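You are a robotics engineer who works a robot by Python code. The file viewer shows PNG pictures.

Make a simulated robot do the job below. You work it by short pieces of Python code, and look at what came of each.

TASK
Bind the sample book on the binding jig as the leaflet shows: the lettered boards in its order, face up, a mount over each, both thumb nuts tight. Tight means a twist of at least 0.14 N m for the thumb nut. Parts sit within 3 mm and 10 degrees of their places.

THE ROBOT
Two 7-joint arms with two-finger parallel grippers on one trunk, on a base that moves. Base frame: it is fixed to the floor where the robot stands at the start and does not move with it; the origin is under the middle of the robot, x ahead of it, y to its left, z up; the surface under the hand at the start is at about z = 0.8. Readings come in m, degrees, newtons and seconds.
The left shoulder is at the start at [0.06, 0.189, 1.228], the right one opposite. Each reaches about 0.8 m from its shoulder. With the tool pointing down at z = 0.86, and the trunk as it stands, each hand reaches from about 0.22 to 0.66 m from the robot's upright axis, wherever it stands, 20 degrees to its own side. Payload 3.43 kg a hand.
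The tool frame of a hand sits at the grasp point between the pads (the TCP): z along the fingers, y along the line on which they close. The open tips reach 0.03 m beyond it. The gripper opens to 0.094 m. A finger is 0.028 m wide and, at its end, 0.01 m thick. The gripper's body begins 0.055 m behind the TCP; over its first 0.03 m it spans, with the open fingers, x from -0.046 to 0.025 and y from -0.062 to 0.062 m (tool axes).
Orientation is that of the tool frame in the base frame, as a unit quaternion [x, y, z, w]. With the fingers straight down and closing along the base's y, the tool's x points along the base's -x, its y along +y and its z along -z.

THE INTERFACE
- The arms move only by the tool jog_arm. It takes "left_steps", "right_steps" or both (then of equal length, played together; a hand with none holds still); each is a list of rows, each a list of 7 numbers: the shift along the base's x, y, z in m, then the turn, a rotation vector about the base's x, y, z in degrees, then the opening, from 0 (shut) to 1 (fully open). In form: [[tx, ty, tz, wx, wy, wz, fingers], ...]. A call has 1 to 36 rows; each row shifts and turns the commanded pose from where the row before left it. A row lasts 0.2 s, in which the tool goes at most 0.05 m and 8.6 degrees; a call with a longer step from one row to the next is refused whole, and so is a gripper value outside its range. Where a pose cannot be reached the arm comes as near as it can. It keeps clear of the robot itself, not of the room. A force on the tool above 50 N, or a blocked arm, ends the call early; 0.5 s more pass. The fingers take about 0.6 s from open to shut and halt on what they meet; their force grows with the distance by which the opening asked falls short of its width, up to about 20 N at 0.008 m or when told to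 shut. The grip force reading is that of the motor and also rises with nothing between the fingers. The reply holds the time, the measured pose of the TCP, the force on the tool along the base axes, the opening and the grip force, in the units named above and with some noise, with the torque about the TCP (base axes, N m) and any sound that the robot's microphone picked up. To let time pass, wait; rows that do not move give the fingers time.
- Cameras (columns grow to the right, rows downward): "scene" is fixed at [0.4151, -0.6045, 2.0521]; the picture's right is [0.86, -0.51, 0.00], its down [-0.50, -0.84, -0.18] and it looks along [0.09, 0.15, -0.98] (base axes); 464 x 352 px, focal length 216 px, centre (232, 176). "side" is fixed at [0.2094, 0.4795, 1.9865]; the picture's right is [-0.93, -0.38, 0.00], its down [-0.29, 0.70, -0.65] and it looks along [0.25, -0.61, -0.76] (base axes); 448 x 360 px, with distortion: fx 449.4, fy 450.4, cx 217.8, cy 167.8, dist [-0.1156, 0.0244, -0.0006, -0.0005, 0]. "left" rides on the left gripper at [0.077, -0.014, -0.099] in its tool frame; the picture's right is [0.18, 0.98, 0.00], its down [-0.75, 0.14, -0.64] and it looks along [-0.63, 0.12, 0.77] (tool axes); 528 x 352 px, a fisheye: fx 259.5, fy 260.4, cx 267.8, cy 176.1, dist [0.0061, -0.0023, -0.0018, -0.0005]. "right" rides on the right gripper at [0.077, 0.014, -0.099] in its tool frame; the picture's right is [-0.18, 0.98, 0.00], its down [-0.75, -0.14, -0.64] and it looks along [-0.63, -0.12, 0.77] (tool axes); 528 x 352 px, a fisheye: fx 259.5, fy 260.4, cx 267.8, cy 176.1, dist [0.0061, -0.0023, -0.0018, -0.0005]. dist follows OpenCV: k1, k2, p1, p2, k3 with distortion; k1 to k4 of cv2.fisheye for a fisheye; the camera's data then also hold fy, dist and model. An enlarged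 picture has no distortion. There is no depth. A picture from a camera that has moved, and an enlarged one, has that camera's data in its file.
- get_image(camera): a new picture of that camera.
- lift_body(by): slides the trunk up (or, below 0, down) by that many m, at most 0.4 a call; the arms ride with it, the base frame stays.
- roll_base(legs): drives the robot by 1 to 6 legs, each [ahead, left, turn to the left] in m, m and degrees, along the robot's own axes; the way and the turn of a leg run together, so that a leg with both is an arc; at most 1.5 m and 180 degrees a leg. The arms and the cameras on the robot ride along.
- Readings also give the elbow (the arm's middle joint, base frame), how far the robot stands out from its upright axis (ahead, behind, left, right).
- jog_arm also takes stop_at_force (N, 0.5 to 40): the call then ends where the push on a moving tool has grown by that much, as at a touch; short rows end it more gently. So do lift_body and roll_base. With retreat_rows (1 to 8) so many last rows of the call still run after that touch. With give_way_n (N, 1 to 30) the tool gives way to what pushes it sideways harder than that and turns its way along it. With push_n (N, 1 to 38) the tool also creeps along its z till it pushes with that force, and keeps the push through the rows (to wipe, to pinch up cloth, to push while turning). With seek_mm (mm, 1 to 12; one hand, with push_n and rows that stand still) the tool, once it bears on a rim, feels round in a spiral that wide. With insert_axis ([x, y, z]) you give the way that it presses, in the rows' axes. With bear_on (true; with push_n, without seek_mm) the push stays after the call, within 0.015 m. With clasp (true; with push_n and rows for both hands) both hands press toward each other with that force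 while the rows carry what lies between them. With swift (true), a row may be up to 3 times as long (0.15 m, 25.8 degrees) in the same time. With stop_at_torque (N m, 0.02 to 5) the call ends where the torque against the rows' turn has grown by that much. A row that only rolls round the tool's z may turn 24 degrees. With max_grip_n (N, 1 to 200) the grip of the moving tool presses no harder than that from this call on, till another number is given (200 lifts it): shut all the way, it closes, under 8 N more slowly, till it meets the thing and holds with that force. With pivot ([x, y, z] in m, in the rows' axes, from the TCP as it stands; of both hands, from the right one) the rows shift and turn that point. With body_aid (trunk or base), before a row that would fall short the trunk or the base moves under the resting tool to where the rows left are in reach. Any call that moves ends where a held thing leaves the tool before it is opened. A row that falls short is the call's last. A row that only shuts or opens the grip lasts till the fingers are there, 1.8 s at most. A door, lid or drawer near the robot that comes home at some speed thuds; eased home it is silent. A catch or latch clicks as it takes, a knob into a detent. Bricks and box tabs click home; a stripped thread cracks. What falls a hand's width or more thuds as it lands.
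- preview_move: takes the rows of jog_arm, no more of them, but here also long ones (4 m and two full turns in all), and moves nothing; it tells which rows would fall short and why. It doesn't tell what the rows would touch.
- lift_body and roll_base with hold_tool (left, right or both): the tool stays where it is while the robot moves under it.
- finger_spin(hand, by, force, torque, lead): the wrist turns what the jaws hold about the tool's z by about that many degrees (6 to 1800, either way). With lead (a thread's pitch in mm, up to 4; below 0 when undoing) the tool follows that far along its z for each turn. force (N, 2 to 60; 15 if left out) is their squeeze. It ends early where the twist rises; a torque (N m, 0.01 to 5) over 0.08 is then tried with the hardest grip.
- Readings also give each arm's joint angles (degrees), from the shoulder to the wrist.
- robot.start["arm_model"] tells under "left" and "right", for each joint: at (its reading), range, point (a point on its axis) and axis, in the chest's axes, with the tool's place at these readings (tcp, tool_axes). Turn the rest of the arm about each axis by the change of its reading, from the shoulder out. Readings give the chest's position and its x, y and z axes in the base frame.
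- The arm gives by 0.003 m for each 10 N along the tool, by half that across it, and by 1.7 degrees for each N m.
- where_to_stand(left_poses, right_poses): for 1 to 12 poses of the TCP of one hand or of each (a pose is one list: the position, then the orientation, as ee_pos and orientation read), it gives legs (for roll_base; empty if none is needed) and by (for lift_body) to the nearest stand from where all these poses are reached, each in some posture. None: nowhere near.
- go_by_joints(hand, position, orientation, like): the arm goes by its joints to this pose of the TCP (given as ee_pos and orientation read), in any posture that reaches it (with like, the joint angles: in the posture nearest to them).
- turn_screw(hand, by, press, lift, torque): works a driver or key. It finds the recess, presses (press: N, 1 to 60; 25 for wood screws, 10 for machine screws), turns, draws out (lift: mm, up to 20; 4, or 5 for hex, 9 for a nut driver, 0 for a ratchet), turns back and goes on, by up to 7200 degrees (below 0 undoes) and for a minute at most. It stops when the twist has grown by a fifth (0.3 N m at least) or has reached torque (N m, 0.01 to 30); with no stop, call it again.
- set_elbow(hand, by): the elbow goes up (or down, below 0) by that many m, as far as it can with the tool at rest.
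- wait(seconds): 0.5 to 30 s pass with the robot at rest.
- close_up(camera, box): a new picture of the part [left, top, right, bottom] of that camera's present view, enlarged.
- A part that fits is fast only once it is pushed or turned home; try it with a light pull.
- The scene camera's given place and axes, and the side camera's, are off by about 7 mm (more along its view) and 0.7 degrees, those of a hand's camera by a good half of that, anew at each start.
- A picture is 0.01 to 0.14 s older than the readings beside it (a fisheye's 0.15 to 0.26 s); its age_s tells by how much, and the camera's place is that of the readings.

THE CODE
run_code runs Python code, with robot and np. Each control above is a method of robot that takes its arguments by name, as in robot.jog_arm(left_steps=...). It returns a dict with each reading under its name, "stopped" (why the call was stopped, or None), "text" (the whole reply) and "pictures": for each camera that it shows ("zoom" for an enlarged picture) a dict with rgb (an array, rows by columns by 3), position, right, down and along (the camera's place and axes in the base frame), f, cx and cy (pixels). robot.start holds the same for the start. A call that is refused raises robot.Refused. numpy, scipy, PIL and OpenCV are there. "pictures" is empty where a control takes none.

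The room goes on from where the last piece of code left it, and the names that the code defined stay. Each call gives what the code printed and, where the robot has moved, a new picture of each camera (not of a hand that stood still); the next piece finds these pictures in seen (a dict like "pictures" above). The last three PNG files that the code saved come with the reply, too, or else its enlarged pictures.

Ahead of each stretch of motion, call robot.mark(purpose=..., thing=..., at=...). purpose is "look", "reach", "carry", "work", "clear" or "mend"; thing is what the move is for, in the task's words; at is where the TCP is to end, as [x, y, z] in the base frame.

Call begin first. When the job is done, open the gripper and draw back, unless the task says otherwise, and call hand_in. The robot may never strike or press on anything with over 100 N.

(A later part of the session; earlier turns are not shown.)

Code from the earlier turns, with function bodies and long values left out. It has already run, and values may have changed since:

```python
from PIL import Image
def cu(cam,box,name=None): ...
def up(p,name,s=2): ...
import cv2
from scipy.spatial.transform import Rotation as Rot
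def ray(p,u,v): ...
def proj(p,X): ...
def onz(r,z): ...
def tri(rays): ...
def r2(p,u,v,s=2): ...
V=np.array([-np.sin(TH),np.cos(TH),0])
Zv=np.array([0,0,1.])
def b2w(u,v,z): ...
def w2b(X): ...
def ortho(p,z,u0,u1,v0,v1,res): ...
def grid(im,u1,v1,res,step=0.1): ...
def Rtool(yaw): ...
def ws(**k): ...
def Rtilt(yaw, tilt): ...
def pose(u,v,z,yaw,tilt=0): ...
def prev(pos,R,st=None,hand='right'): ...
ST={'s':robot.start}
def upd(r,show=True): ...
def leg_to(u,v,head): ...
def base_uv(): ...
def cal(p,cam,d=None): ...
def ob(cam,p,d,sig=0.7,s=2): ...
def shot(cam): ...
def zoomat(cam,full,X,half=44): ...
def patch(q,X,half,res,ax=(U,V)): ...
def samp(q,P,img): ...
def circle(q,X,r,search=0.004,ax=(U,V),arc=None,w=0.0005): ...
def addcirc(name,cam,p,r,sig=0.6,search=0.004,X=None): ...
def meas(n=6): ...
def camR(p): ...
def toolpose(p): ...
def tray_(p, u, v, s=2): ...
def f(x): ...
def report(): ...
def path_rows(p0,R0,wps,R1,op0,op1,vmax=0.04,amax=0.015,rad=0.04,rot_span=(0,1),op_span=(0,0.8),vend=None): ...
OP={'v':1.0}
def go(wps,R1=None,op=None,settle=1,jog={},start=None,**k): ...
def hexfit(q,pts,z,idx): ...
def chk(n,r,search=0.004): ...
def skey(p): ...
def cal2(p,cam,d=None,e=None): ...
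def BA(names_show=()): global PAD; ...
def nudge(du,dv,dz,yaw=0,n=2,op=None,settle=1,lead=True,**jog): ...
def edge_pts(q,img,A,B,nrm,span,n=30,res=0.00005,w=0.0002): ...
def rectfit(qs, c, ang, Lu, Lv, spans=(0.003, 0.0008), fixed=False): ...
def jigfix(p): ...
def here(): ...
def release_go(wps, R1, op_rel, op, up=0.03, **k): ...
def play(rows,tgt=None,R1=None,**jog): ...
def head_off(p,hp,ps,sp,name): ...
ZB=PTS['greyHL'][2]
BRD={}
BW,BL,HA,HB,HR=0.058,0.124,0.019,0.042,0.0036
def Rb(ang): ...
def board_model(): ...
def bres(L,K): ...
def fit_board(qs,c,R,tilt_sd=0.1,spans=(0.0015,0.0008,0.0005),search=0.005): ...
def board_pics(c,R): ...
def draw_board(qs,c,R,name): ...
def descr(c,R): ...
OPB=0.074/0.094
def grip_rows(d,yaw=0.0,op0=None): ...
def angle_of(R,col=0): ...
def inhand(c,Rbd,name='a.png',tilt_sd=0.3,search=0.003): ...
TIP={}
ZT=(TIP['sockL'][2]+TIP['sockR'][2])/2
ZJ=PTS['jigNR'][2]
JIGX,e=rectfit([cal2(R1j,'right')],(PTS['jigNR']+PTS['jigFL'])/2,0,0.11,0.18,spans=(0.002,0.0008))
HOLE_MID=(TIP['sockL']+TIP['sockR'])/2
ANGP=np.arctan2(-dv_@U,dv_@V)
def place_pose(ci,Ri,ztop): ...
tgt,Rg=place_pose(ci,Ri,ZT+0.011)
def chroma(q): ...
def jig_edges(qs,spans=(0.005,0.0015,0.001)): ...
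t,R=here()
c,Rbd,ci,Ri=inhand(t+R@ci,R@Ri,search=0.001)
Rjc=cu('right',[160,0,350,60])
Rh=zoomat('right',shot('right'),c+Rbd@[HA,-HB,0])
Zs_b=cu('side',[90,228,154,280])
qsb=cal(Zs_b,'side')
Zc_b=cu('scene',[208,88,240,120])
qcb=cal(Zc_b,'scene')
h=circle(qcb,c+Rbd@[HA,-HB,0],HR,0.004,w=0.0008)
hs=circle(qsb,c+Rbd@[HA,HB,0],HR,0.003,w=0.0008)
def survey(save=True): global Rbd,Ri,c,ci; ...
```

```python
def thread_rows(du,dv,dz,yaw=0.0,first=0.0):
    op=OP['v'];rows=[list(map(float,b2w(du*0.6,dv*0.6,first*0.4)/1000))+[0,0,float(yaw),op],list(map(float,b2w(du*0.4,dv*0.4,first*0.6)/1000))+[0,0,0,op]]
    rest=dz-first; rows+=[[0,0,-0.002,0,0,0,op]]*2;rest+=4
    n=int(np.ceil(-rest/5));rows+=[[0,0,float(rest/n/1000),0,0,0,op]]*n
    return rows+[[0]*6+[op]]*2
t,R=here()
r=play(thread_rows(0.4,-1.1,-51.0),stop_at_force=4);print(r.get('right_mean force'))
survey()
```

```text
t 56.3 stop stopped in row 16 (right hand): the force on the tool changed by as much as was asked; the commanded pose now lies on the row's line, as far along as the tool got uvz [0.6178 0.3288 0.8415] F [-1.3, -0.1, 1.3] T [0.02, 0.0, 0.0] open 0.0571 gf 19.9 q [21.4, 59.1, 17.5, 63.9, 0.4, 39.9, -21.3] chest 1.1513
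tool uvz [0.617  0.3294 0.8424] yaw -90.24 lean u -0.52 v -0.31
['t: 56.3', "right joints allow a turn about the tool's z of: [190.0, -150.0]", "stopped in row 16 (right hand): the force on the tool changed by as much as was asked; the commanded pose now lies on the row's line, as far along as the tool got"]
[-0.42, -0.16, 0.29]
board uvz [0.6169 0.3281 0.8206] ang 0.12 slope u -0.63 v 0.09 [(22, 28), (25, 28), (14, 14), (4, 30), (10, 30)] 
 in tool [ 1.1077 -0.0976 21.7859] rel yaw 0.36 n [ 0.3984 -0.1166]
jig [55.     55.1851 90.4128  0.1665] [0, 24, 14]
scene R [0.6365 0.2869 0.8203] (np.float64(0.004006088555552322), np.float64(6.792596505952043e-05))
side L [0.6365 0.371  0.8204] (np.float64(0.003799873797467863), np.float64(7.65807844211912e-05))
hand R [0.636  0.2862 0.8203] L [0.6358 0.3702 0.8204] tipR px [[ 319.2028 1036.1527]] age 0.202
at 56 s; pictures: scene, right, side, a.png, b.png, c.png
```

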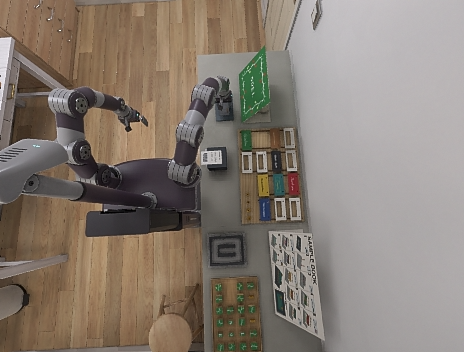

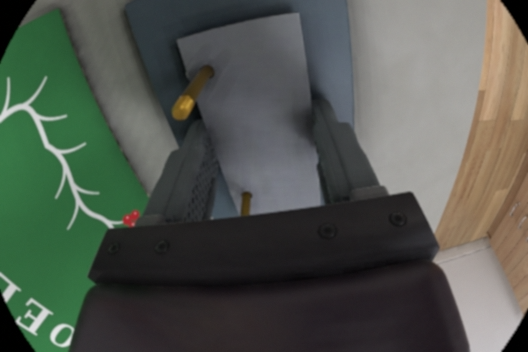

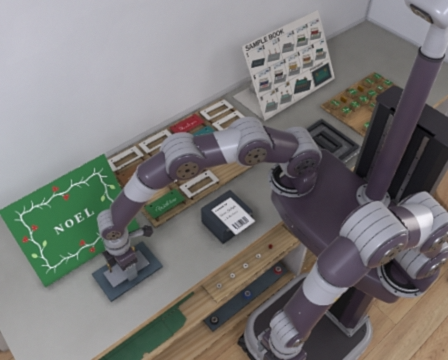

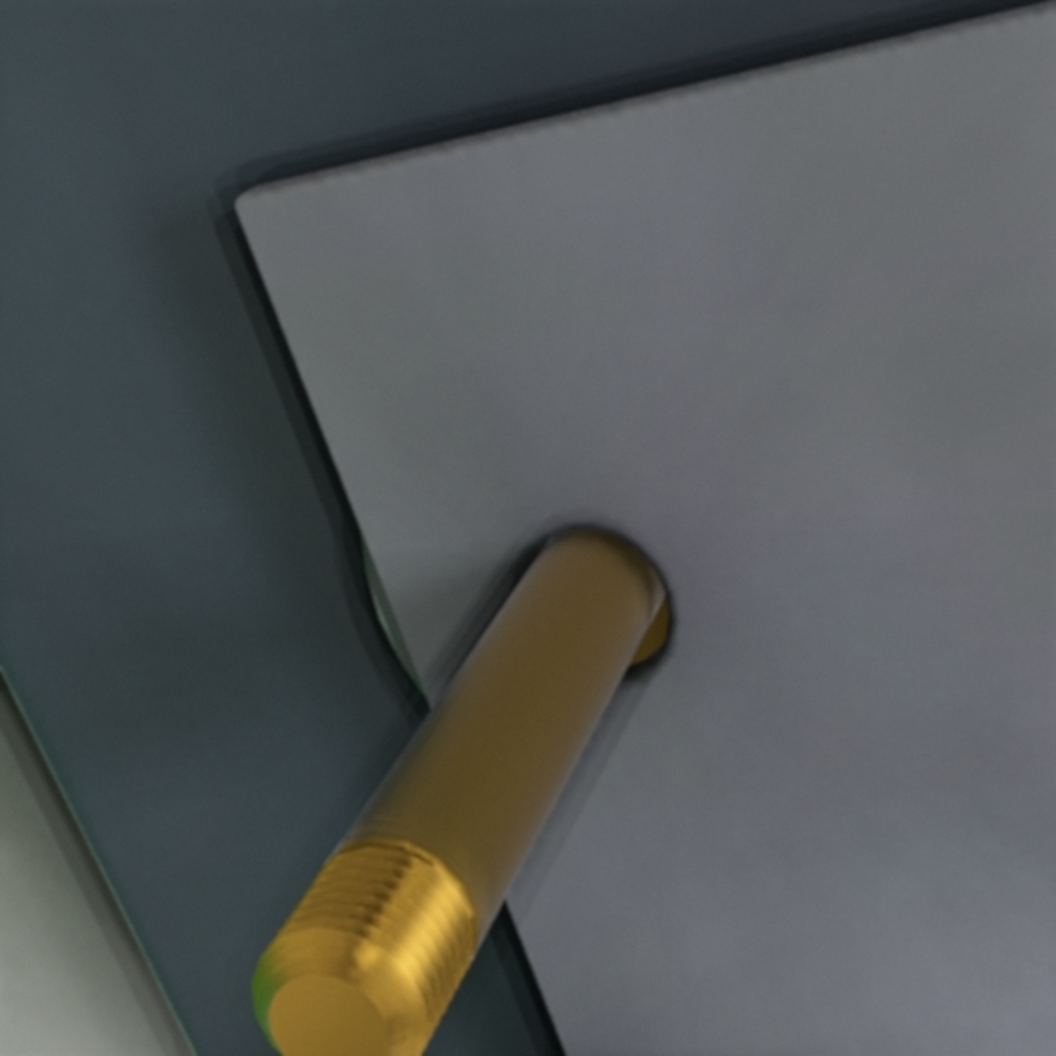

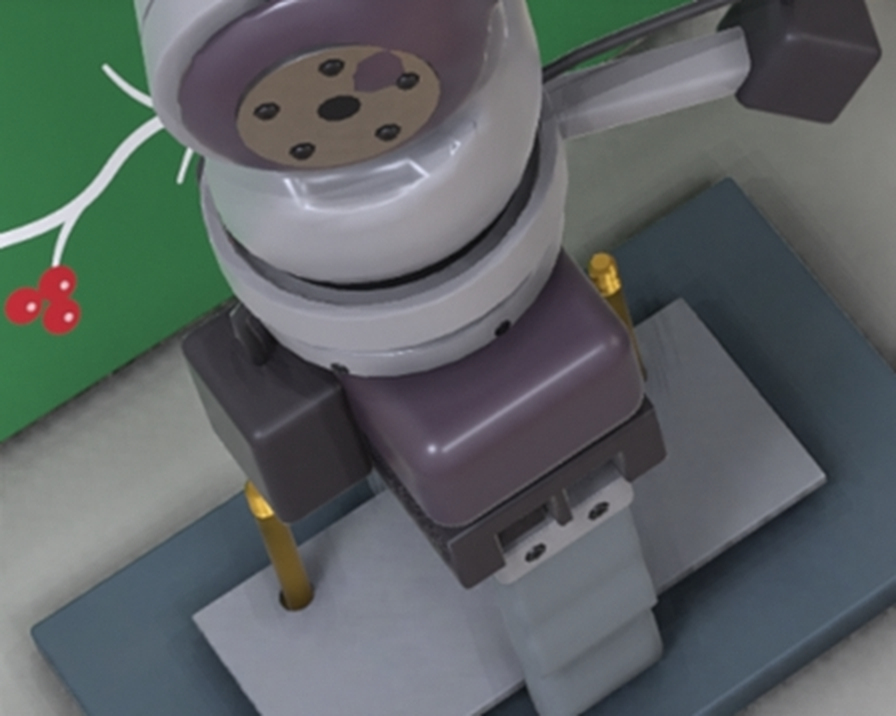

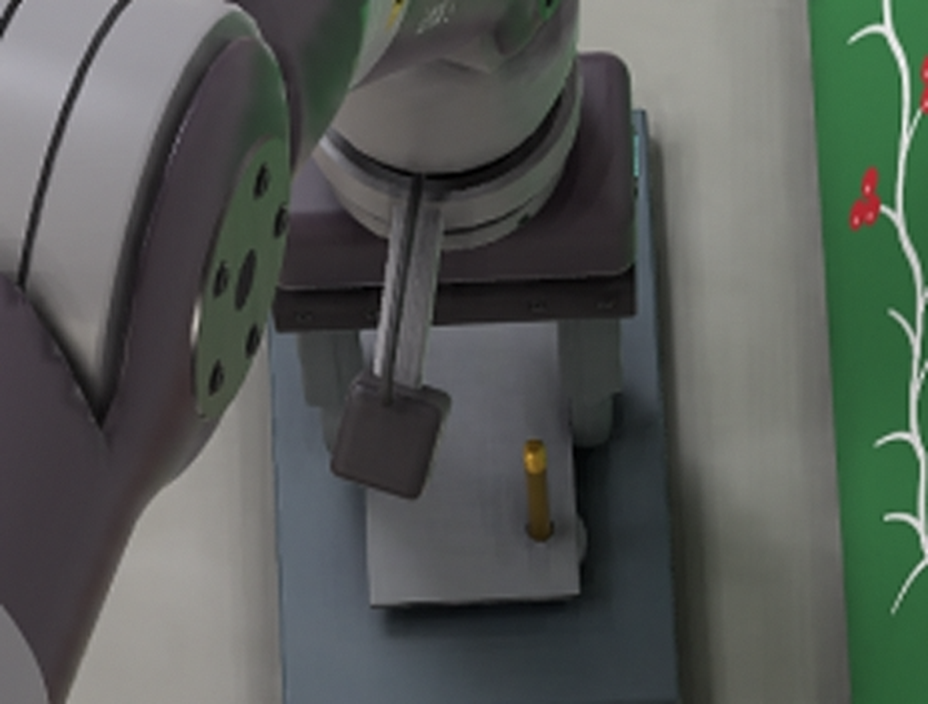

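```python
CMD={'p':b2w(0.6182,0.3287,0.8420),'R':Rg.copy()}
def play(rows,**jog):
    assert len(rows)<=36,len(rows)
    pv=robot.preview_move(right_steps=rows)['text']
    if 'every row is in reach' not in pv: raise RuntimeError(pv)
    r=robot.jog_arm(right_steps=rows,**jog); ST['s']=r; OP['v']=rows[-1][6]
    for w in rows: CMD['p']=CMD['p']+np.array(w[:3]);CMD['R']=Rot.from_rotvec(w[3:6],degrees=True).as_matrix()@CMD['R']
    t,R=here();ee=np.array(r['right_ee_pos'])
    if r['stopped']: CMD['p'][2]=(t[2]+ee[2])/2
    print('t %.1f'%r['t'],'cmd',w2b(CMD['p']),'cam-cmd',np.round(w2b(t-CMD['p'])*1000,1),'ee-cmd',np.round(w2b(ee-CMD['p'])*1000,1),'rot err',np.round(w2b((Rot.from_matrix(R@CMD['R'].T)).as_rotvec(degrees=True)),2),'open',r['right_opening'],'gf',r['right_gripper_force'],'F',r.get('right_mean force',r['right_ft_force']),'q',r['right_joint angles'],'chest',r['chest position'][2])
    ex=[l for l in r['text'].split('\n') if not l.startswith(('left','right_','chest','trunk','robot x','stands','t:','right joints'))]
    if ex: print(ex)
    return r
def go(wps,R1=None,op=None,settle=3,jog={},**k):
    R1=CMD['R'] if R1 is None else R1; op=OP['v'] if op is None else op
    return play(path_rows(CMD['p'],CMD['R'],wps,R1,OP['v'],op,**k)+[[0,0,0,0,0,0,op]]*settle,**jog)
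def nudge(du,dv,dz,yaw=0,n=2,settle=3,**jog):
    op=OP['v'];return play([list(map(float,b2w(du,dv,dz)/1000/n))+[0,0,float(yaw/n),op]]*n+[[0]*6+[op]]*settle,**jog)
YREL=0.37; ZIN=0.0245; STACK={'z':0.8149+0.003,'n':1}
LABEL={'green':'green lettered board','red':'red lettered board','blue':'blue lettered board','black':'black lettered board','yellow':'yellow lettered board','brown':'brown lettered board','teal':'teal cover board','grey':'grey back board'}
def lab(n): return LABEL.get(n,'mount')
G={}
def release(n):
    robot.mark(purpose='clear',thing=lab(n),at=list(map(float,CMD['p'])))
    return play([[0]*6+[OPB]])
def approach(n,tilt=0.0,dv=0.0,via=None,hover=0.016):
    x=BRD[n];Rw=Rot.from_rotvec(-V*np.radians(tilt)).as_matrix()@Rtool(-90-YREL+np.degrees(x[2]))
    G.update(n=n,tilt=tilt,dv=dv,cin=np.array([dv,0,ZIN-0.029*np.sin(np.radians(tilt))]))
    c0=b2w(x[0],x[1],ZB);tgt=c0-Rw@G['cin']+Zv*hover;p=CMD['p']
    robot.mark(purpose='reach',thing=lab(n),at=list(map(float,tgt)))
    via=[b2w(0.66,0.13,0.925)] if via is None else via
    go([np.r_[p[:2],0.925]]+via+[np.r_[tgt[:2],0.905],tgt],Rw,op=OPB,rad=[0.03]+[0.08]*len(via)+[0.04],rot_span=(0.15,0.85))
    return look_board()
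def look_board():
    x=BRD[G['n']];c0=b2w(x[0],x[1],ZB)
    qs=[cal2(p,'right') for p in board_pics(c0,Rb(x[2]))]
    c,Rbd,good=fit_board(qs,c0,Rb(x[2]));draw_board(qs,c,Rbd,'a.png');t,R=here()
    G.update(c=c,Rbd=Rbd,d=c-R@G['cin']-t,dyaw=angle_of(Rbd)-90-YREL-angle_of(R))
    print('on tray',descr(c,Rbd),good,'d',np.round(w2b(G['d'])*1000,1),'dyaw %.2f'%G['dyaw'])
    return np.linalg.norm(G['d'][:2])<0.005 and abs(c[2]-ZB)<0.003 and abs(G['dyaw'])<1.5 and good[3][0]>12 and good[4][0]>12
def grip():
    r=play(grip_rows(G['d'],G['dyaw'] if abs(G['dyaw'])>0.5 else 0.0)+[[0]*6+[0.45]])
    t,R=here();c,Rbd,ci,Ri=inhand(t+R@G['cin'],G['Rbd'],name='b.png');G.update(ci=ci,Ri=Ri,Rpick=CMD['R'].copy())
    return 0.054<r['right_opening']<0.059 and r['right_gripper_force']>15 and np.linalg.norm(ci-G['cin'])<0.004
release('grey'); ok=approach('green'); print(ok)
if ok: print(grip())
```

```text
t 56.9 cmd [0.6182 0.3287 0.842 ] cam-cmd [-1.6  0.7  0.4] ee-cmd [-0.7  0.2 -0.4] rot err [ 0.16 -0.21  0.07] open 0.074 gf 0.1 F [-0.43, 0.14, 0.64] q [21.4, 59.1, 17.5, 63.9, 0.3, 40.0, -21.3] chest 1.1513
t 60.0 cmd [0.7421 0.1031 0.8586] cam-cmd [ 0.6 -0.4 -0.8] ee-cmd [0.5 0.3 0. ] rot err [-0.04 -0.06 -0.07] open 0.0741 gf 0.0 F [0.41, 0.48, -0.12] q [52.2, 36.8, 31.6, 90.6, -0.1, 20.9, -51.7] chest 1.1507
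on tray uvz [0.7426 0.1029 0.8176] ang 0.23 slope u 0.14 v 0.09 [(28, 28), (28, 28), (14, 14), (25, 30), (25, 30)] d [ -0.1   0.2 -15.7] dyaw 0.20
True
t 62.2 cmd [0.742  0.1033 0.8429] cam-cmd [-2.4 -0.8  0.1] ee-cmd [-0.2 -0.   1. ] rot err [-0.24 -0.41 -0.06] open 0.057 gf 20.0 F [-0.38, -0.11, -0.04] q [51.8, 38.7, 32.4, 89.7, -1.2, 19.0, -50.3] chest 1.1507
board uvz [0.7398 0.1022 0.817 ] ang 0.20 slope u -0.02 v -0.09 [(28, 28), (25, 28), (14, 14), (24, 30), (28, 30)] 
 in tool [ 0.1079 -0.0756 25.9774] rel yaw 0.52 n [ 0.1392 -0.4323]
True
at 62 s; pictures: scene, right, side, a.png, b.png
```

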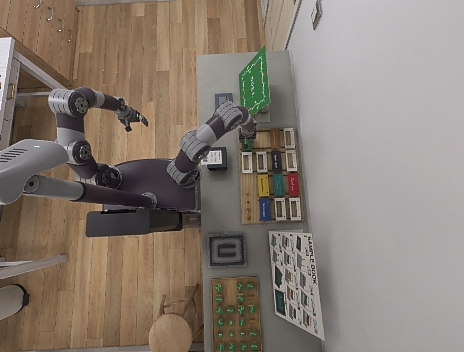

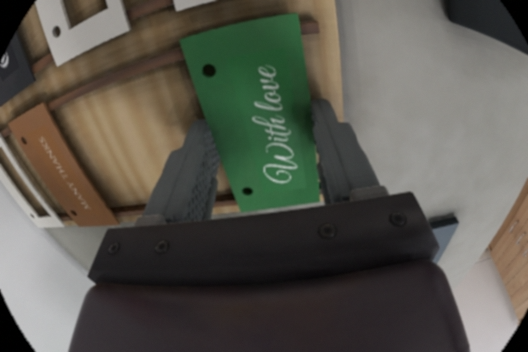

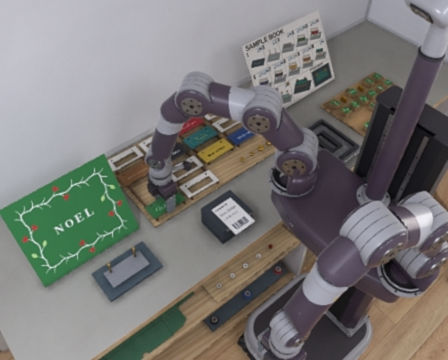

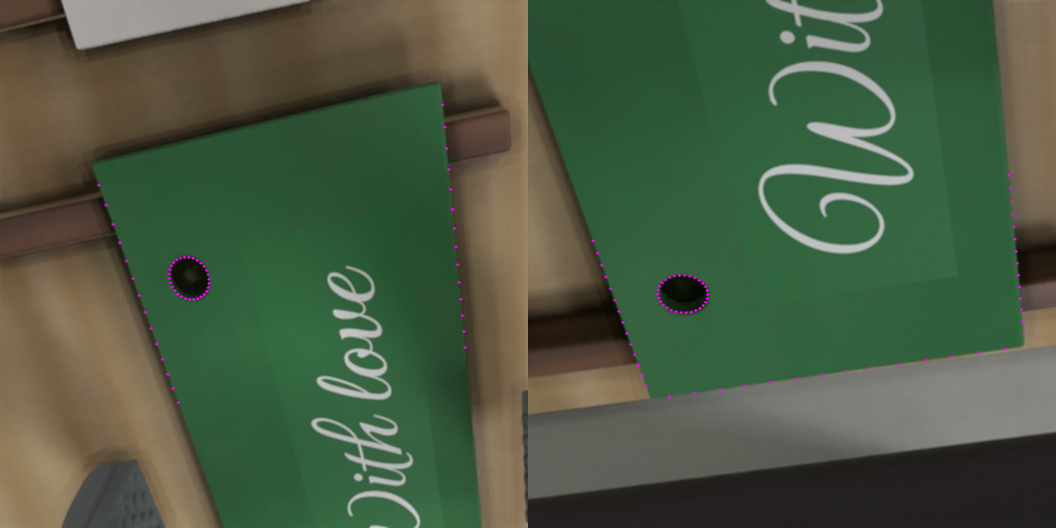

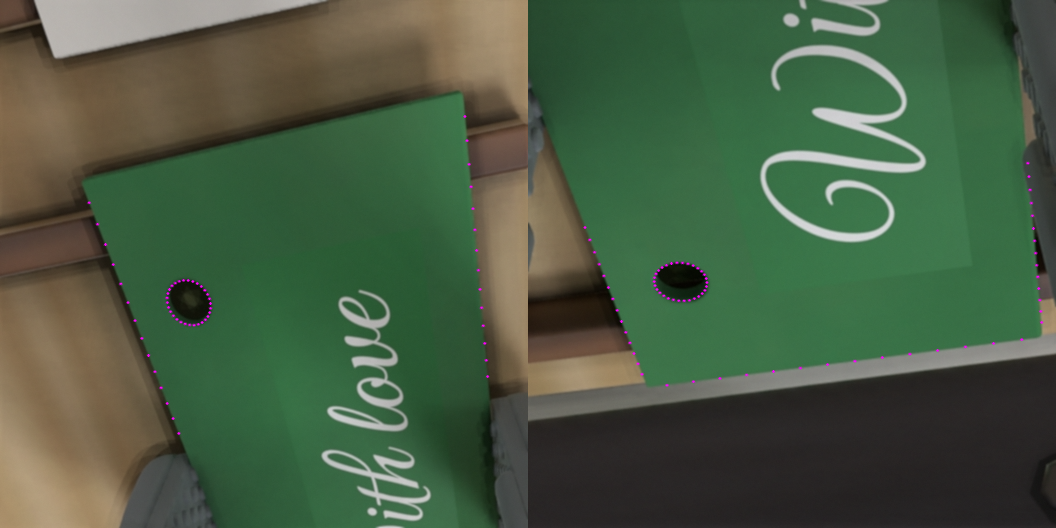

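```python
JREF=np.array([0.05498,0.05475,0.09075]);BIAS=np.zeros(3)
def carry(via=None,lift=0.915,rad0=0.04):
    ci,Ri=G['ci'],G['Ri'];Rp=G['Rpick']
    yaw=np.degrees(ANGP)-angle_of(Rp@Ri); Rg=Rot.from_rotvec(Zv*np.radians(yaw)).as_matrix()@Rp
    c=np.r_[HOLE_MID[:2],ZT+0.0085]-Rb(ANGP)[:,0]*HA; tgt=c-Rg@ci-BIAS
    robot.mark(purpose='carry',thing=lab(G['n']),at=list(map(float,tgt+Zv*(STACK['z']+0.006-ZT-0.0085))))
    via=[b2w(0.66,0.13,0.925)] if via is None else via
    go([np.r_[CMD['p'][:2],lift]]+via+[np.r_[tgt[:2],0.925],tgt],Rg,rad=[rad0]+[0.08]*len(via)+[0.02],rot_span=(0.15,0.85))
    return at_jig()
def at_jig(pics=True):
    t,R=here();c,Rbd,ci,Ri=inhand(t+R@G['ci'],R@G['Ri'],search=0.002);G.update(ci=ci,Ri=Ri)
    q=cal2(cu('right',[160,0,350,60]),'right');y,g=jig_edges([q]);o=q['position']
    s=(JREF[0]+JREF[1])/(y[0]+y[1]);a=Rb(JIGX[2]);C=b2w(*JIGX[:2],ZJ)
    Pa=C+a[:,0]*(y[0]-y[1])/2-a[:,1]*y[2];Pt=C+a[:,0]*(JREF[0]-JREF[1])/2-a[:,1]*JREF[2]
    e=Pt-(o+(Pa-o)*s); mh=c+Rbd[:,0]*HA+e
    Zs_b=cu('side',[90,228,154,280]);qsb=cal(Zs_b,'side');Zc_b=cu('scene',[208,88,240,120]);qcb=cal(Zc_b,'scene')
    hR=circle(qcb,c+e+Rbd@[HA,-HB,0],HR,0.003,w=0.0008);hL=circle(qsb,c+e+Rbd@[HA,HB,0],HR,0.003,w=0.0008)
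    half=Rbd[:,1]*HB
    dR=hR[0]-qcb['position'];dL=hL[0]-qsb['position']
    mf,res=tri([(qcb['position']+half,dR/np.linalg.norm(dR)),(qsb['position']-half,dL/np.linalg.norm(dL))])
    oh=w2b(mh-HOLE_MID)*1000;of=w2b(mf-HOLE_MID)*1000;yaw=angle_of(Rbd)-np.degrees(ANGP)
    print('hand off',np.round(oh,2),g,'e',np.round(w2b(e)*1000,1),'| fixed off',np.round(of,2),'res %.2f'%(res[0]*2000),'r %.2f %.2f'%(hR[1]*1000,hL[1]*1000),'yaw %.2f'%yaw)
    G['off']=(oh+of)/2;G['yaw']=yaw;G['agree']=np.linalg.norm((oh-of)[:2])<1.0 and abs((oh-of)[2])<2
    G['ztop']=ZT+G['off'][2]/1000;G['low']=(c-(t+R@[0,0,0.03]))[2]+0.029*abs(R[2,1])+0.014*abs(R[2,0])
    if pics:
        Rh=zoomat('right',shot('right'),c+Rbd@[HA,-HB,0]);f=lambda p:cv2.resize(p['rgb'],(int(p['rgb'].shape[1]*528/p['rgb'].shape[0]),528))
        Image.fromarray(np.hstack([f(Rh),f(Zs_b),f(Zc_b)[:,100:600]])).save('c.png')
    return G['agree']
print(carry())
```

```text
t 64.2 cmd [0.6174 0.3287 0.9264] cam-cmd [  32.8 -143.6    0.1] ee-cmd [  32.4 -143.3   -0.1] rot err [-0.22 -0.29 -0.02] open 0.042 gf 0.1 F [0.0, -0.3, -0.5] q [33.4, 27.2, 28.9, 95.2, -0.9, 28.8, -32.1] chest 1.1505
['stopped in row 8 (right hand): the held thing left the tool; the commanded pose is now the measured one']
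board uvz [0.6512 0.1845 0.9044] ang -0.68 slope u 0.41 v -0.06 [(16, 28), (6, 28), (13, 14), (0, 30), (3, 30)] 
 in tool [ 0.4354 -0.9331 22.1154] rel yaw -0.24 n [0.1509 0.1167]
hand off [  28.94 -158.98   66.27] [0, 0, 6] e [ -4.8 -14.7  30. ] | fixed off [  27.83 -159.65   71.28] res 0.76 r 3.66 3.56 yaw -0.78
False
at 64 s; pictures: scene, right, side, a.png, c.png
```

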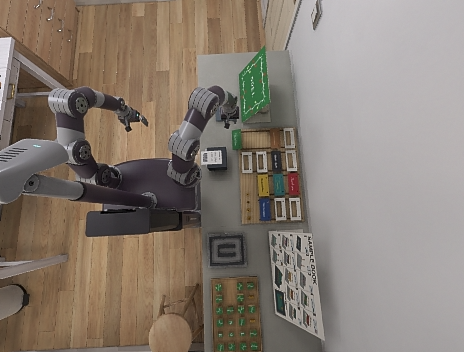

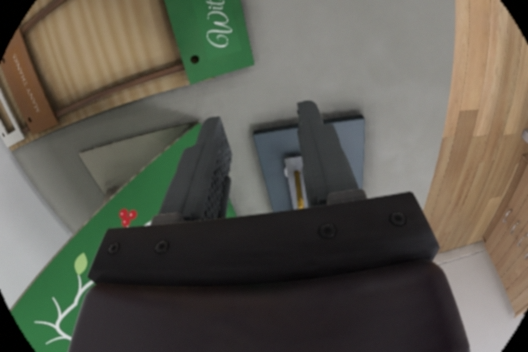

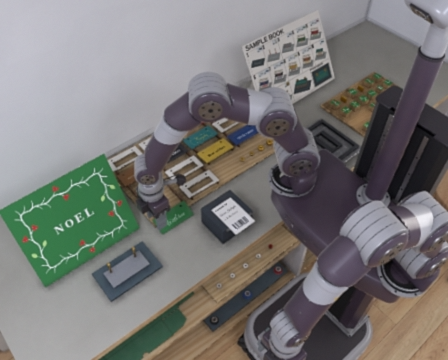

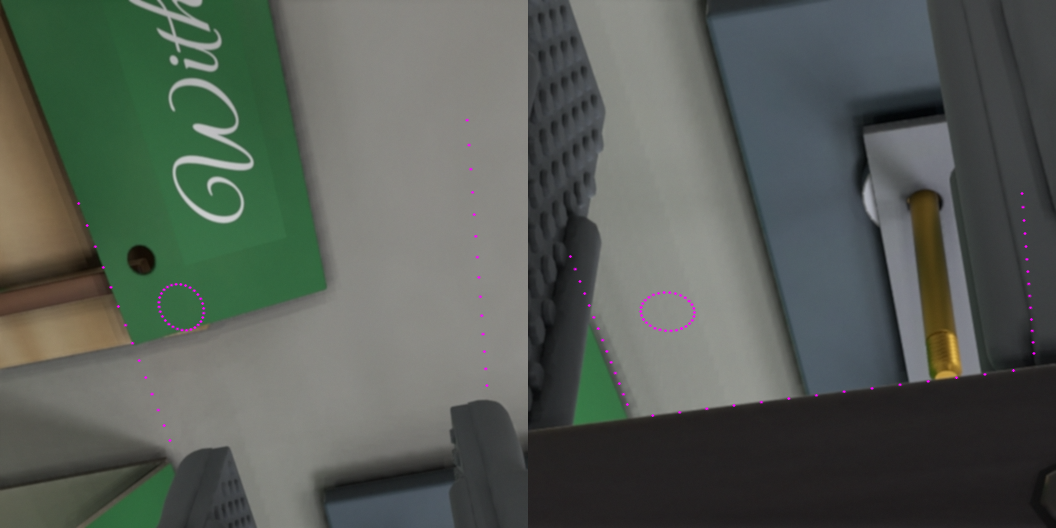

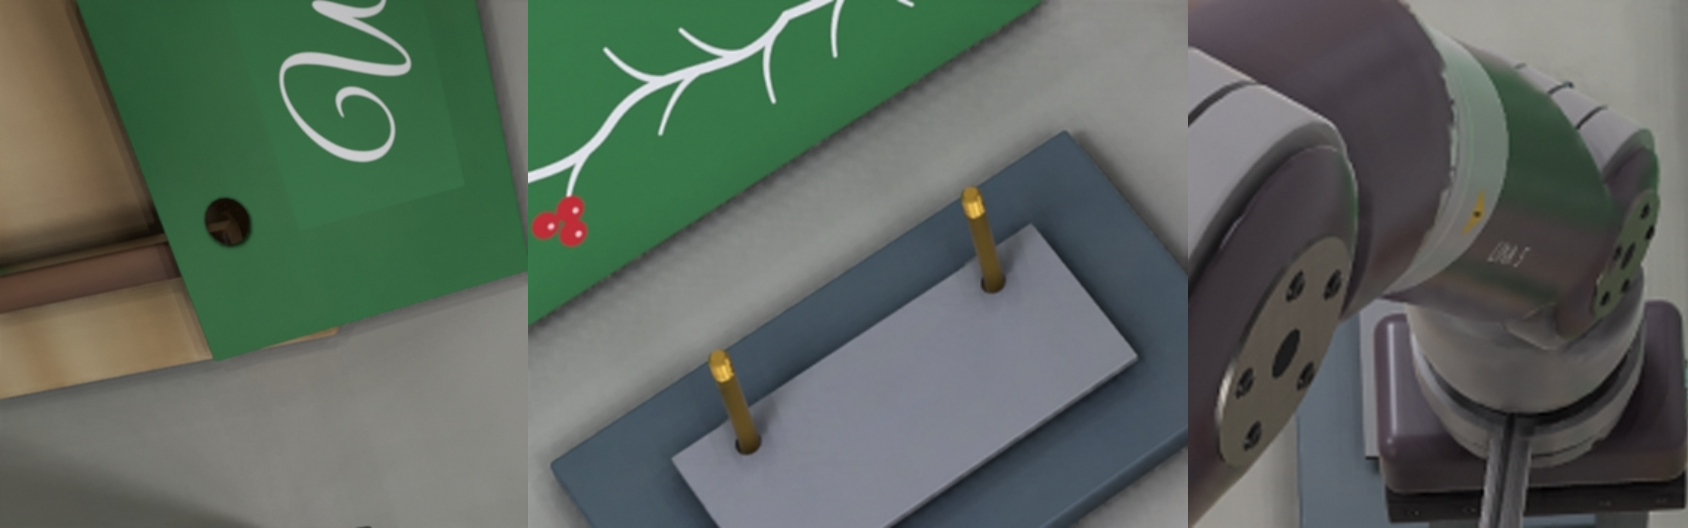

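```python
r=robot.wait(seconds=0.5);ST['s']=r;t,R=here();CMD['p']=(t+np.array(r['right_ee_pos']))/2;CMD['R']=R.copy();print(w2b(CMD['p']))
Rg1=cu('right',[130,0,290,70]);up(Rg1,'a.png')
Zs_g=cu('side',[150,190,205,240]);up(Zs_g,'b.png')
Zc_g=cu('scene',[222,120,260,158]);up(Zc_g,'c.png')
```

```text
[0.6507 0.1874 0.9252]
at 65 s; pictures: scene, side, a.png, b.png, c.png
```

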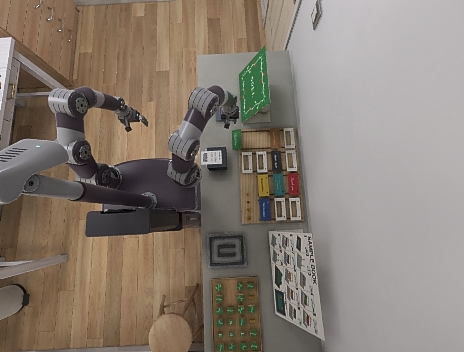

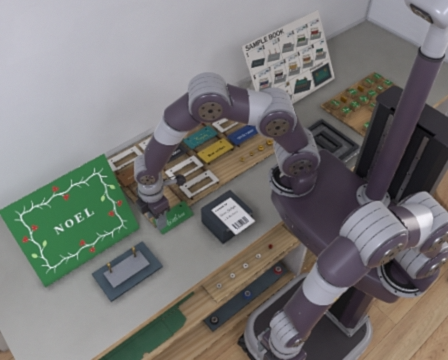

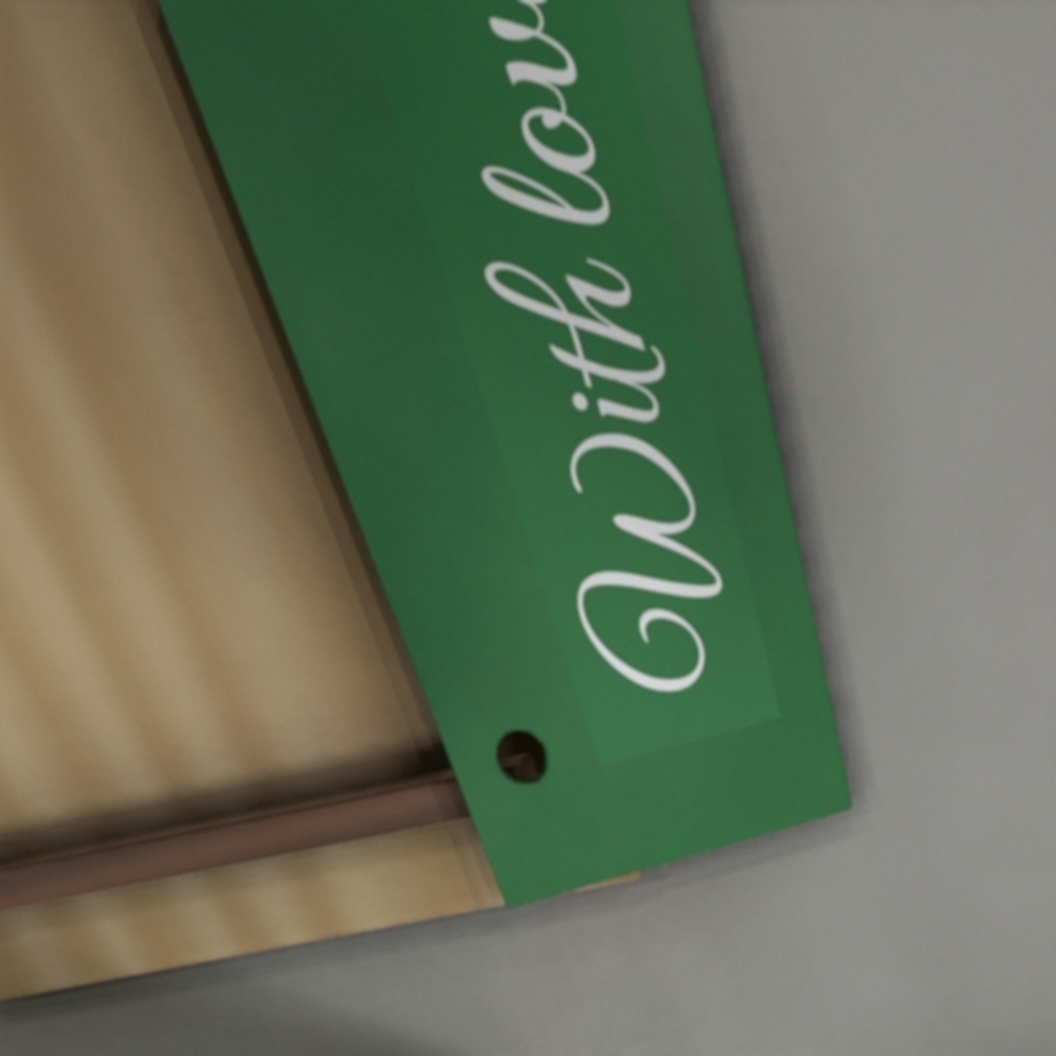

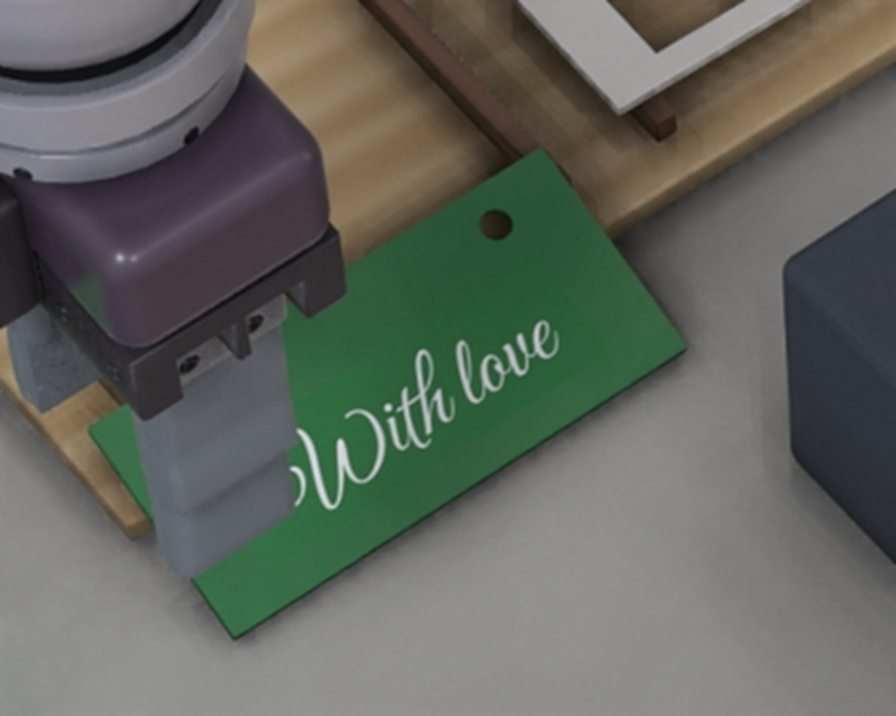

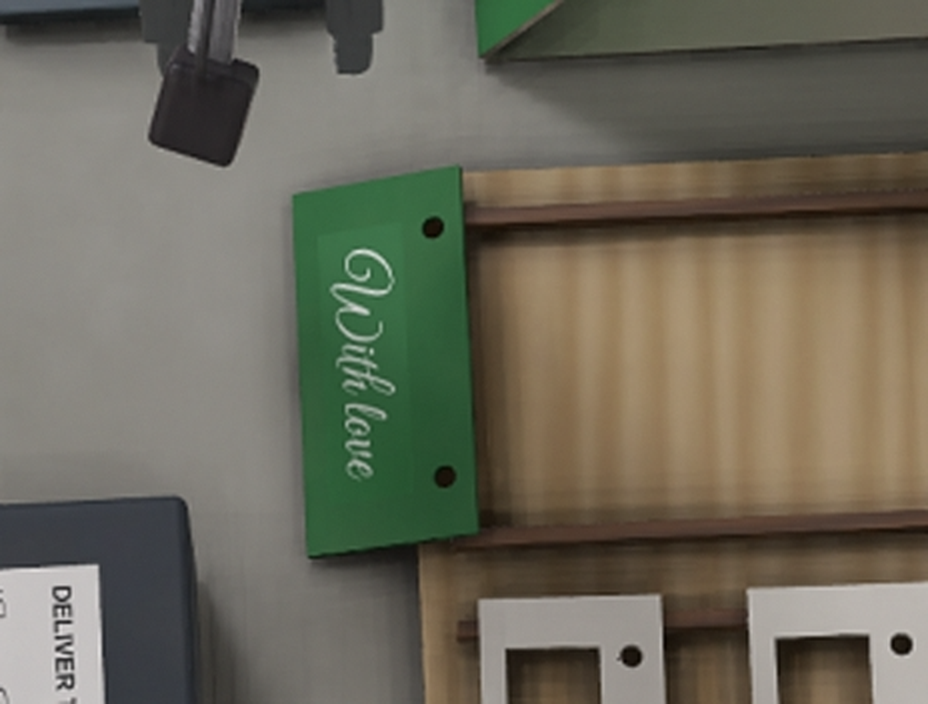

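```python
qa=cal2(Rg1,'right');qb=cal(Zs_g,'side');qc=cal(Zc_g,'scene')
C={}
for n,o in {'FL':[(qa,508,909),(qb,88,429),(qc,461,166)],'NL':[(qa,852,806),(qb,235,635),(qc,293,195)],'NR':[(qb,686,347),(qc,308,554)],'FR':[(qb,540,148),(qc,479,530)],'HR':[(qb,496,224),(qc,445,476)],'HL':[(qa,521,757),(qc,433,227)],'rail1 end top':[(qb,667,121),(qc,459,630)]}.items():
    X,e=tri([r2(*a) for a in o]);C[n]=X;print(n,w2b(X),np.array(e)*1000)
c0=(C['FL']+C['NL']+C['NR']+C['FR'])/4;a_=C['FL']+C['FR']-C['NL']-C['NR'];a_/=np.linalg.norm(a_);b_=C['FL']+C['NL']-C['FR']-C['NR'];b_-=a_*(a_@b_);b_/=np.linalg.norm(b_)
R0=np.stack([a_,b_,np.cross(a_,b_)],1);print(descr(c0,R0))
cg,Rg_,good=fit_board([qa,qb,qc],c0,R0,tilt_sd=2,search=0);print(descr(cg,Rg_),good)
print('tray edge',w2b(onz(r2(qc,419,560),0.8065)),'rail end',w2b(onz(r2(qc,457,547),0.815)),'rails v',w2b(onz(r2(qc,600,210),0.815)),w2b(onz(r2(qc,600,527),0.815)))
print('printer',w2b(tri([r2(qb,790,265),r2(qc,184,498)])[0]))
Zs_k=cu('side',[105,250,150,286]);up(Zs_k,'a.png')
```

```text
FL [0.712  0.1732 0.8185] [0.7631 0.2242 0.5862]
NL [0.6572 0.1733 0.8008] [1.117  0.5003 0.714 ]
NR [0.6556 0.051  0.8016] [0.1651 0.1651]
FR [0.7103 0.0503 0.8198] [0.1677 0.1677]
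HR [0.7007 0.0698 0.8172] [0.0202 0.0202]
HL [0.7011 0.1518 0.8213] [0.6112 0.6112]
rail1 end top [0.7024 0.0199 0.8126] [0.0229 0.0229]
uvz [0.6838 0.1119 0.8102] ang -0.42 slope u 17.89 v -0.53
uvz [0.6833 0.112  0.8112] ang -0.86 slope u 19.35 v 0.36 [(44, 77), (45, 74), (22, 42), (19, 90), (46, 60)]
tray edge [0.6912 0.0456 0.8065] rail end [0.7033 0.0467 0.815 ] rails v [0.7562 0.1577 0.815 ] [0.7493 0.0508 0.815 ]
printer [0.6178 0.0488 0.8714]
at 65 s; pictures: a.png
```

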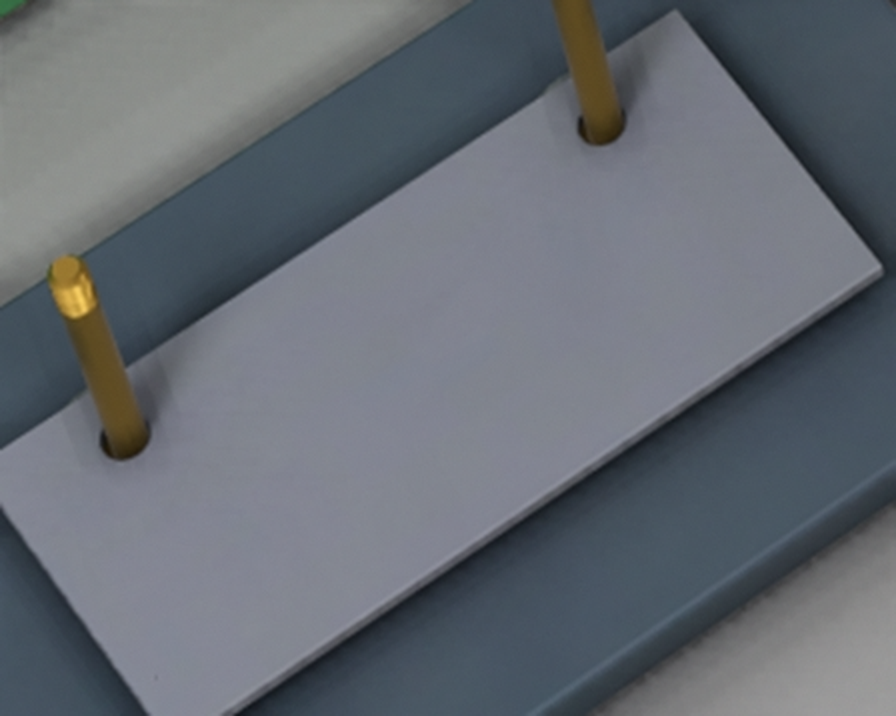

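```python
Rw=Rtilt(-90.6,7);corner=np.array([0,0.047,0.03])
tgt=b2w(0.650,0.107,0.806)-Rw@corner;print(w2b(tgt),w2b(tgt+Rw@[0,-0.047,0.03]))
robot.mark(purpose='mend',thing='green lettered board',at=list(map(float,tgt-Zv*0.006)))
r=go([np.r_[tgt[:2],0.885],tgt],Rw,op=1.0,rad=0.03,op_span=(0,0.5),rot_span=(0,0.8))
Rg2=cu('right',[300,60,420,180]);up(Rg2,'a.png');Zs_g=cu('side',[150,190,205,240]);up(Zs_g,'b.png')
qs=[cal2(p,'right') for p in board_pics(cg,Rg_)];c2,R2,good=fit_board(qs,cg,Rg_,tilt_sd=1,search=0.002);t,R=here()
print(descr(c2,R2),good,'near top edge',w2b(c2-R2[:,0]*0.029),'near tip',w2b(t+R@corner));draw_board(qs,c2,R2,'c.png')
```

```text
[0.693  0.1065 0.8415] [0.7433 0.106  0.8175]
t 66.6 cmd [0.693  0.1065 0.8415] cam-cmd [-1.2 -2.5 -0.5] ee-cmd [-0.6  0.  -1.2] rot err [ 0.13  0.03 -0.14] open 0.0939 gf 0.1 F [-0.1, -0.04, -0.21] q [43.9, 27.4, 47.2, 92.3, -31.2, 9.5, -12.5] chest 1.1513
uvz [0.6832 0.1105 0.8113] ang -0.50 slope u 19.04 v 0.29 [(26, 28), (28, 28), (8, 14), (25, 30), (24, 30)] near top edge [0.6559 0.1107 0.8017] near tip [0.6487 0.1047 0.8055]
at 67 s; pictures: scene, right, side, a.png, b.png, c.png
```

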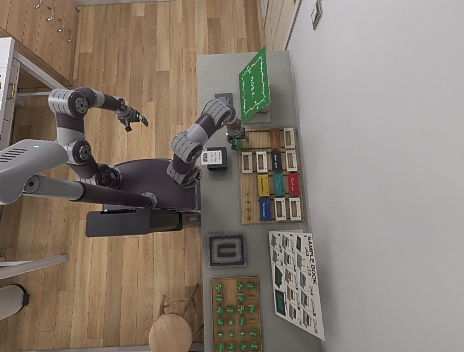

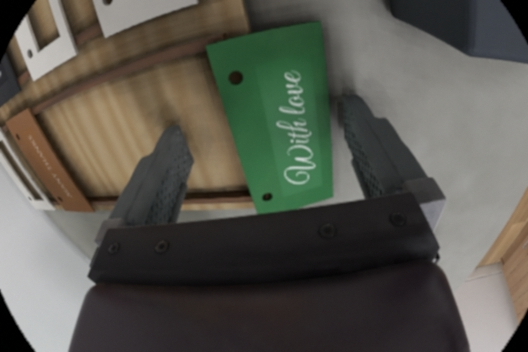

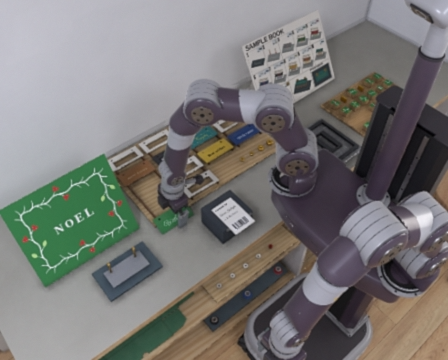

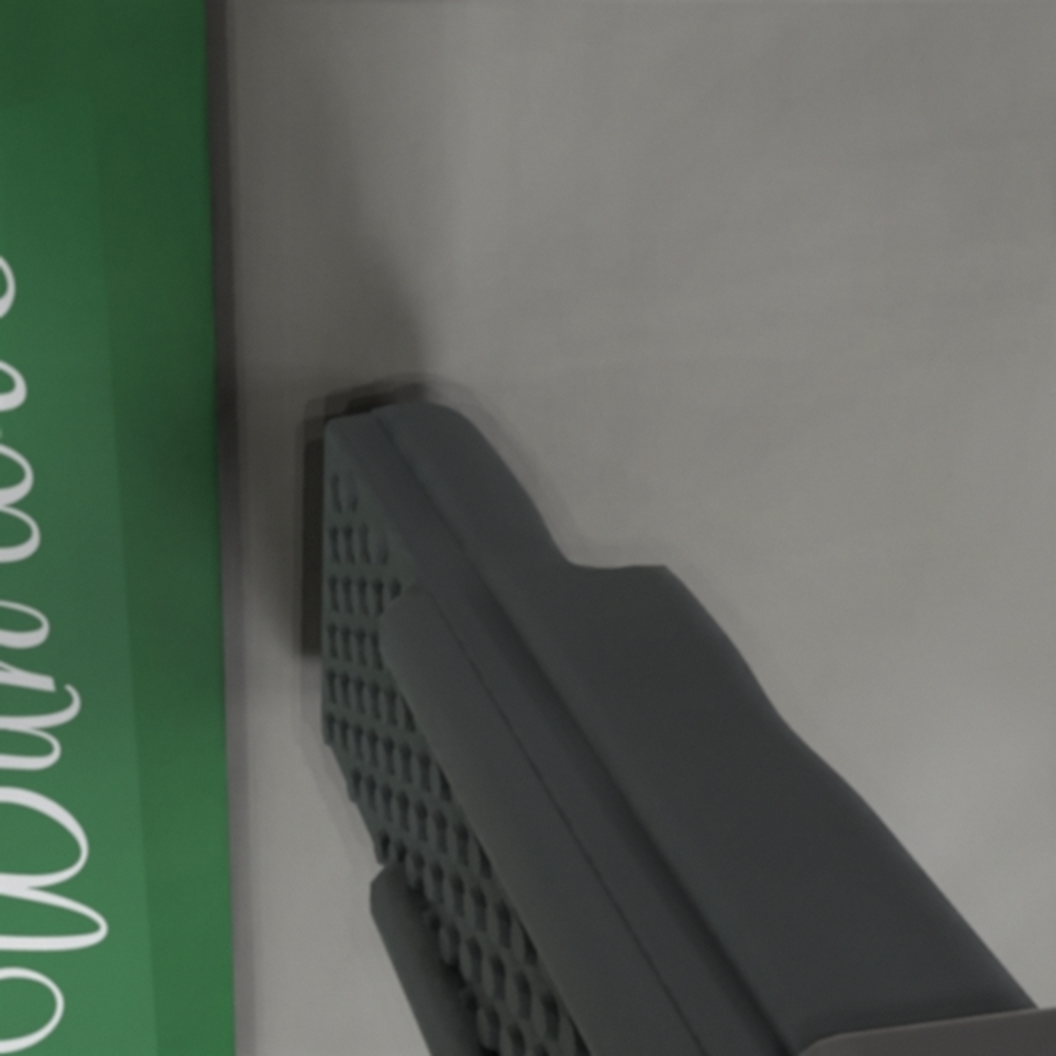

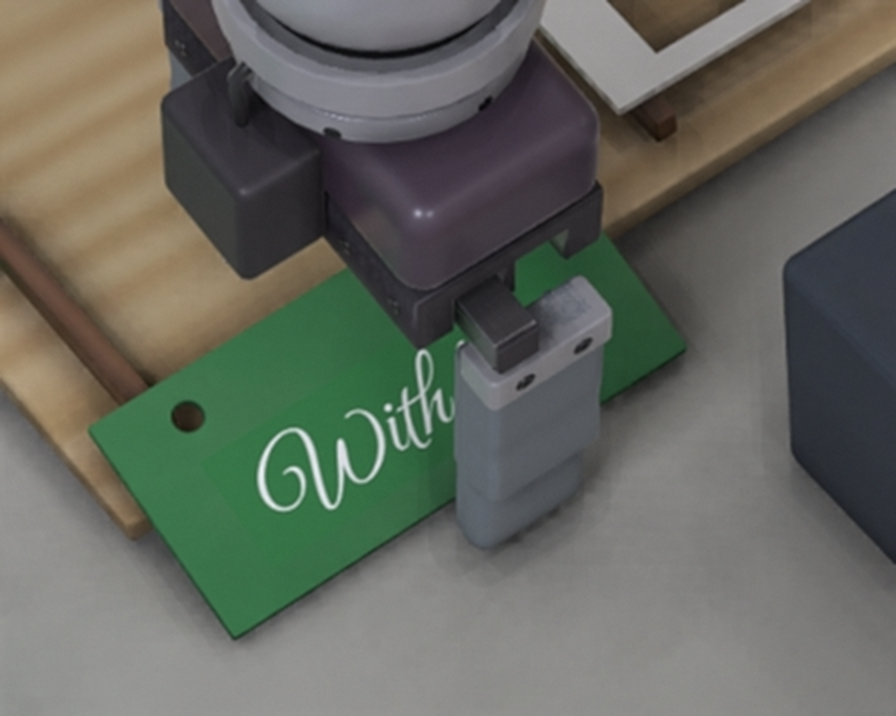

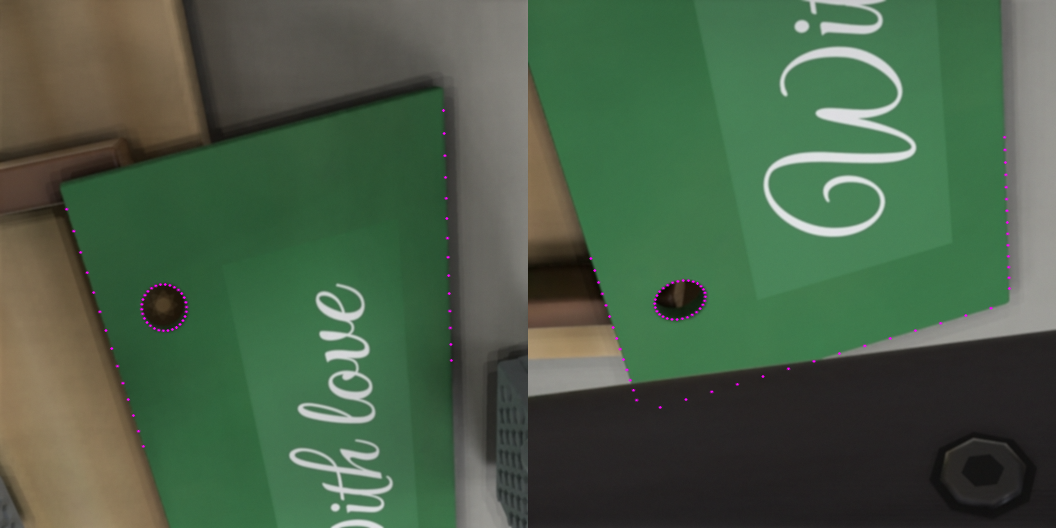

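```python
r=play([list(b2w(0.001,0,-0.002))+[0,0,0,1.0]]*2+[[0,0,-0.0012,0,0,0,1.0]]*4+[[0]*6+[1.0]]*2,stop_at_force=2.5)
t,R=here();print('near tip',w2b(t+R@corner))
if r['stopped']:
    r=play([list(b2w(0.004,-0.0006,0))+[0,0,0,1.0]]*5+[[0]*6+[1.0]]*2,push_n=1.5)
    t,R=here();print('near tip',w2b(t+R@corner))
Rg2=cu('right',[230,30,420,220]);up(Rg2,'a.png');Zs_g=cu('side',[145,185,200,235]);up(Zs_g,'b.png')
```

```text
t 68.0 cmd [0.695  0.1065 0.8362] cam-cmd [-2.6 -2.6 -0.4] ee-cmd [-0.8 -0.7  0.4] rot err [ 0.02  0.29 -0.06] open 0.0939 gf 0.0 F [-0.9, 1.0, 1.4] q [44.2, 28.6, 46.7, 91.8, -30.8, 9.3, -13.1] chest 1.1513
["stopped in row 4 (right hand): the force on the tool changed by as much as was asked; the commanded pose now lies on the row's line, as far along as the tool got"]
near tip [0.6493 0.1045 0.8006]
t 69.5 cmd [0.715  0.1035 0.8362] cam-cmd [ 0.1 -1.   0.6] ee-cmd [-0.1  0.5  0.4] rot err [ 0.1   0.26 -0.16] open 0.0939 gf 0.0 F [-0.26, 0.44, 0.83] q [47.0, 32.5, 41.5, 92.2, -27.5, 9.8, -19.2] chest 1.1514
near tip [0.672  0.1032 0.8015]
at 70 s; pictures: scene, right, side, a.png, b.png
```

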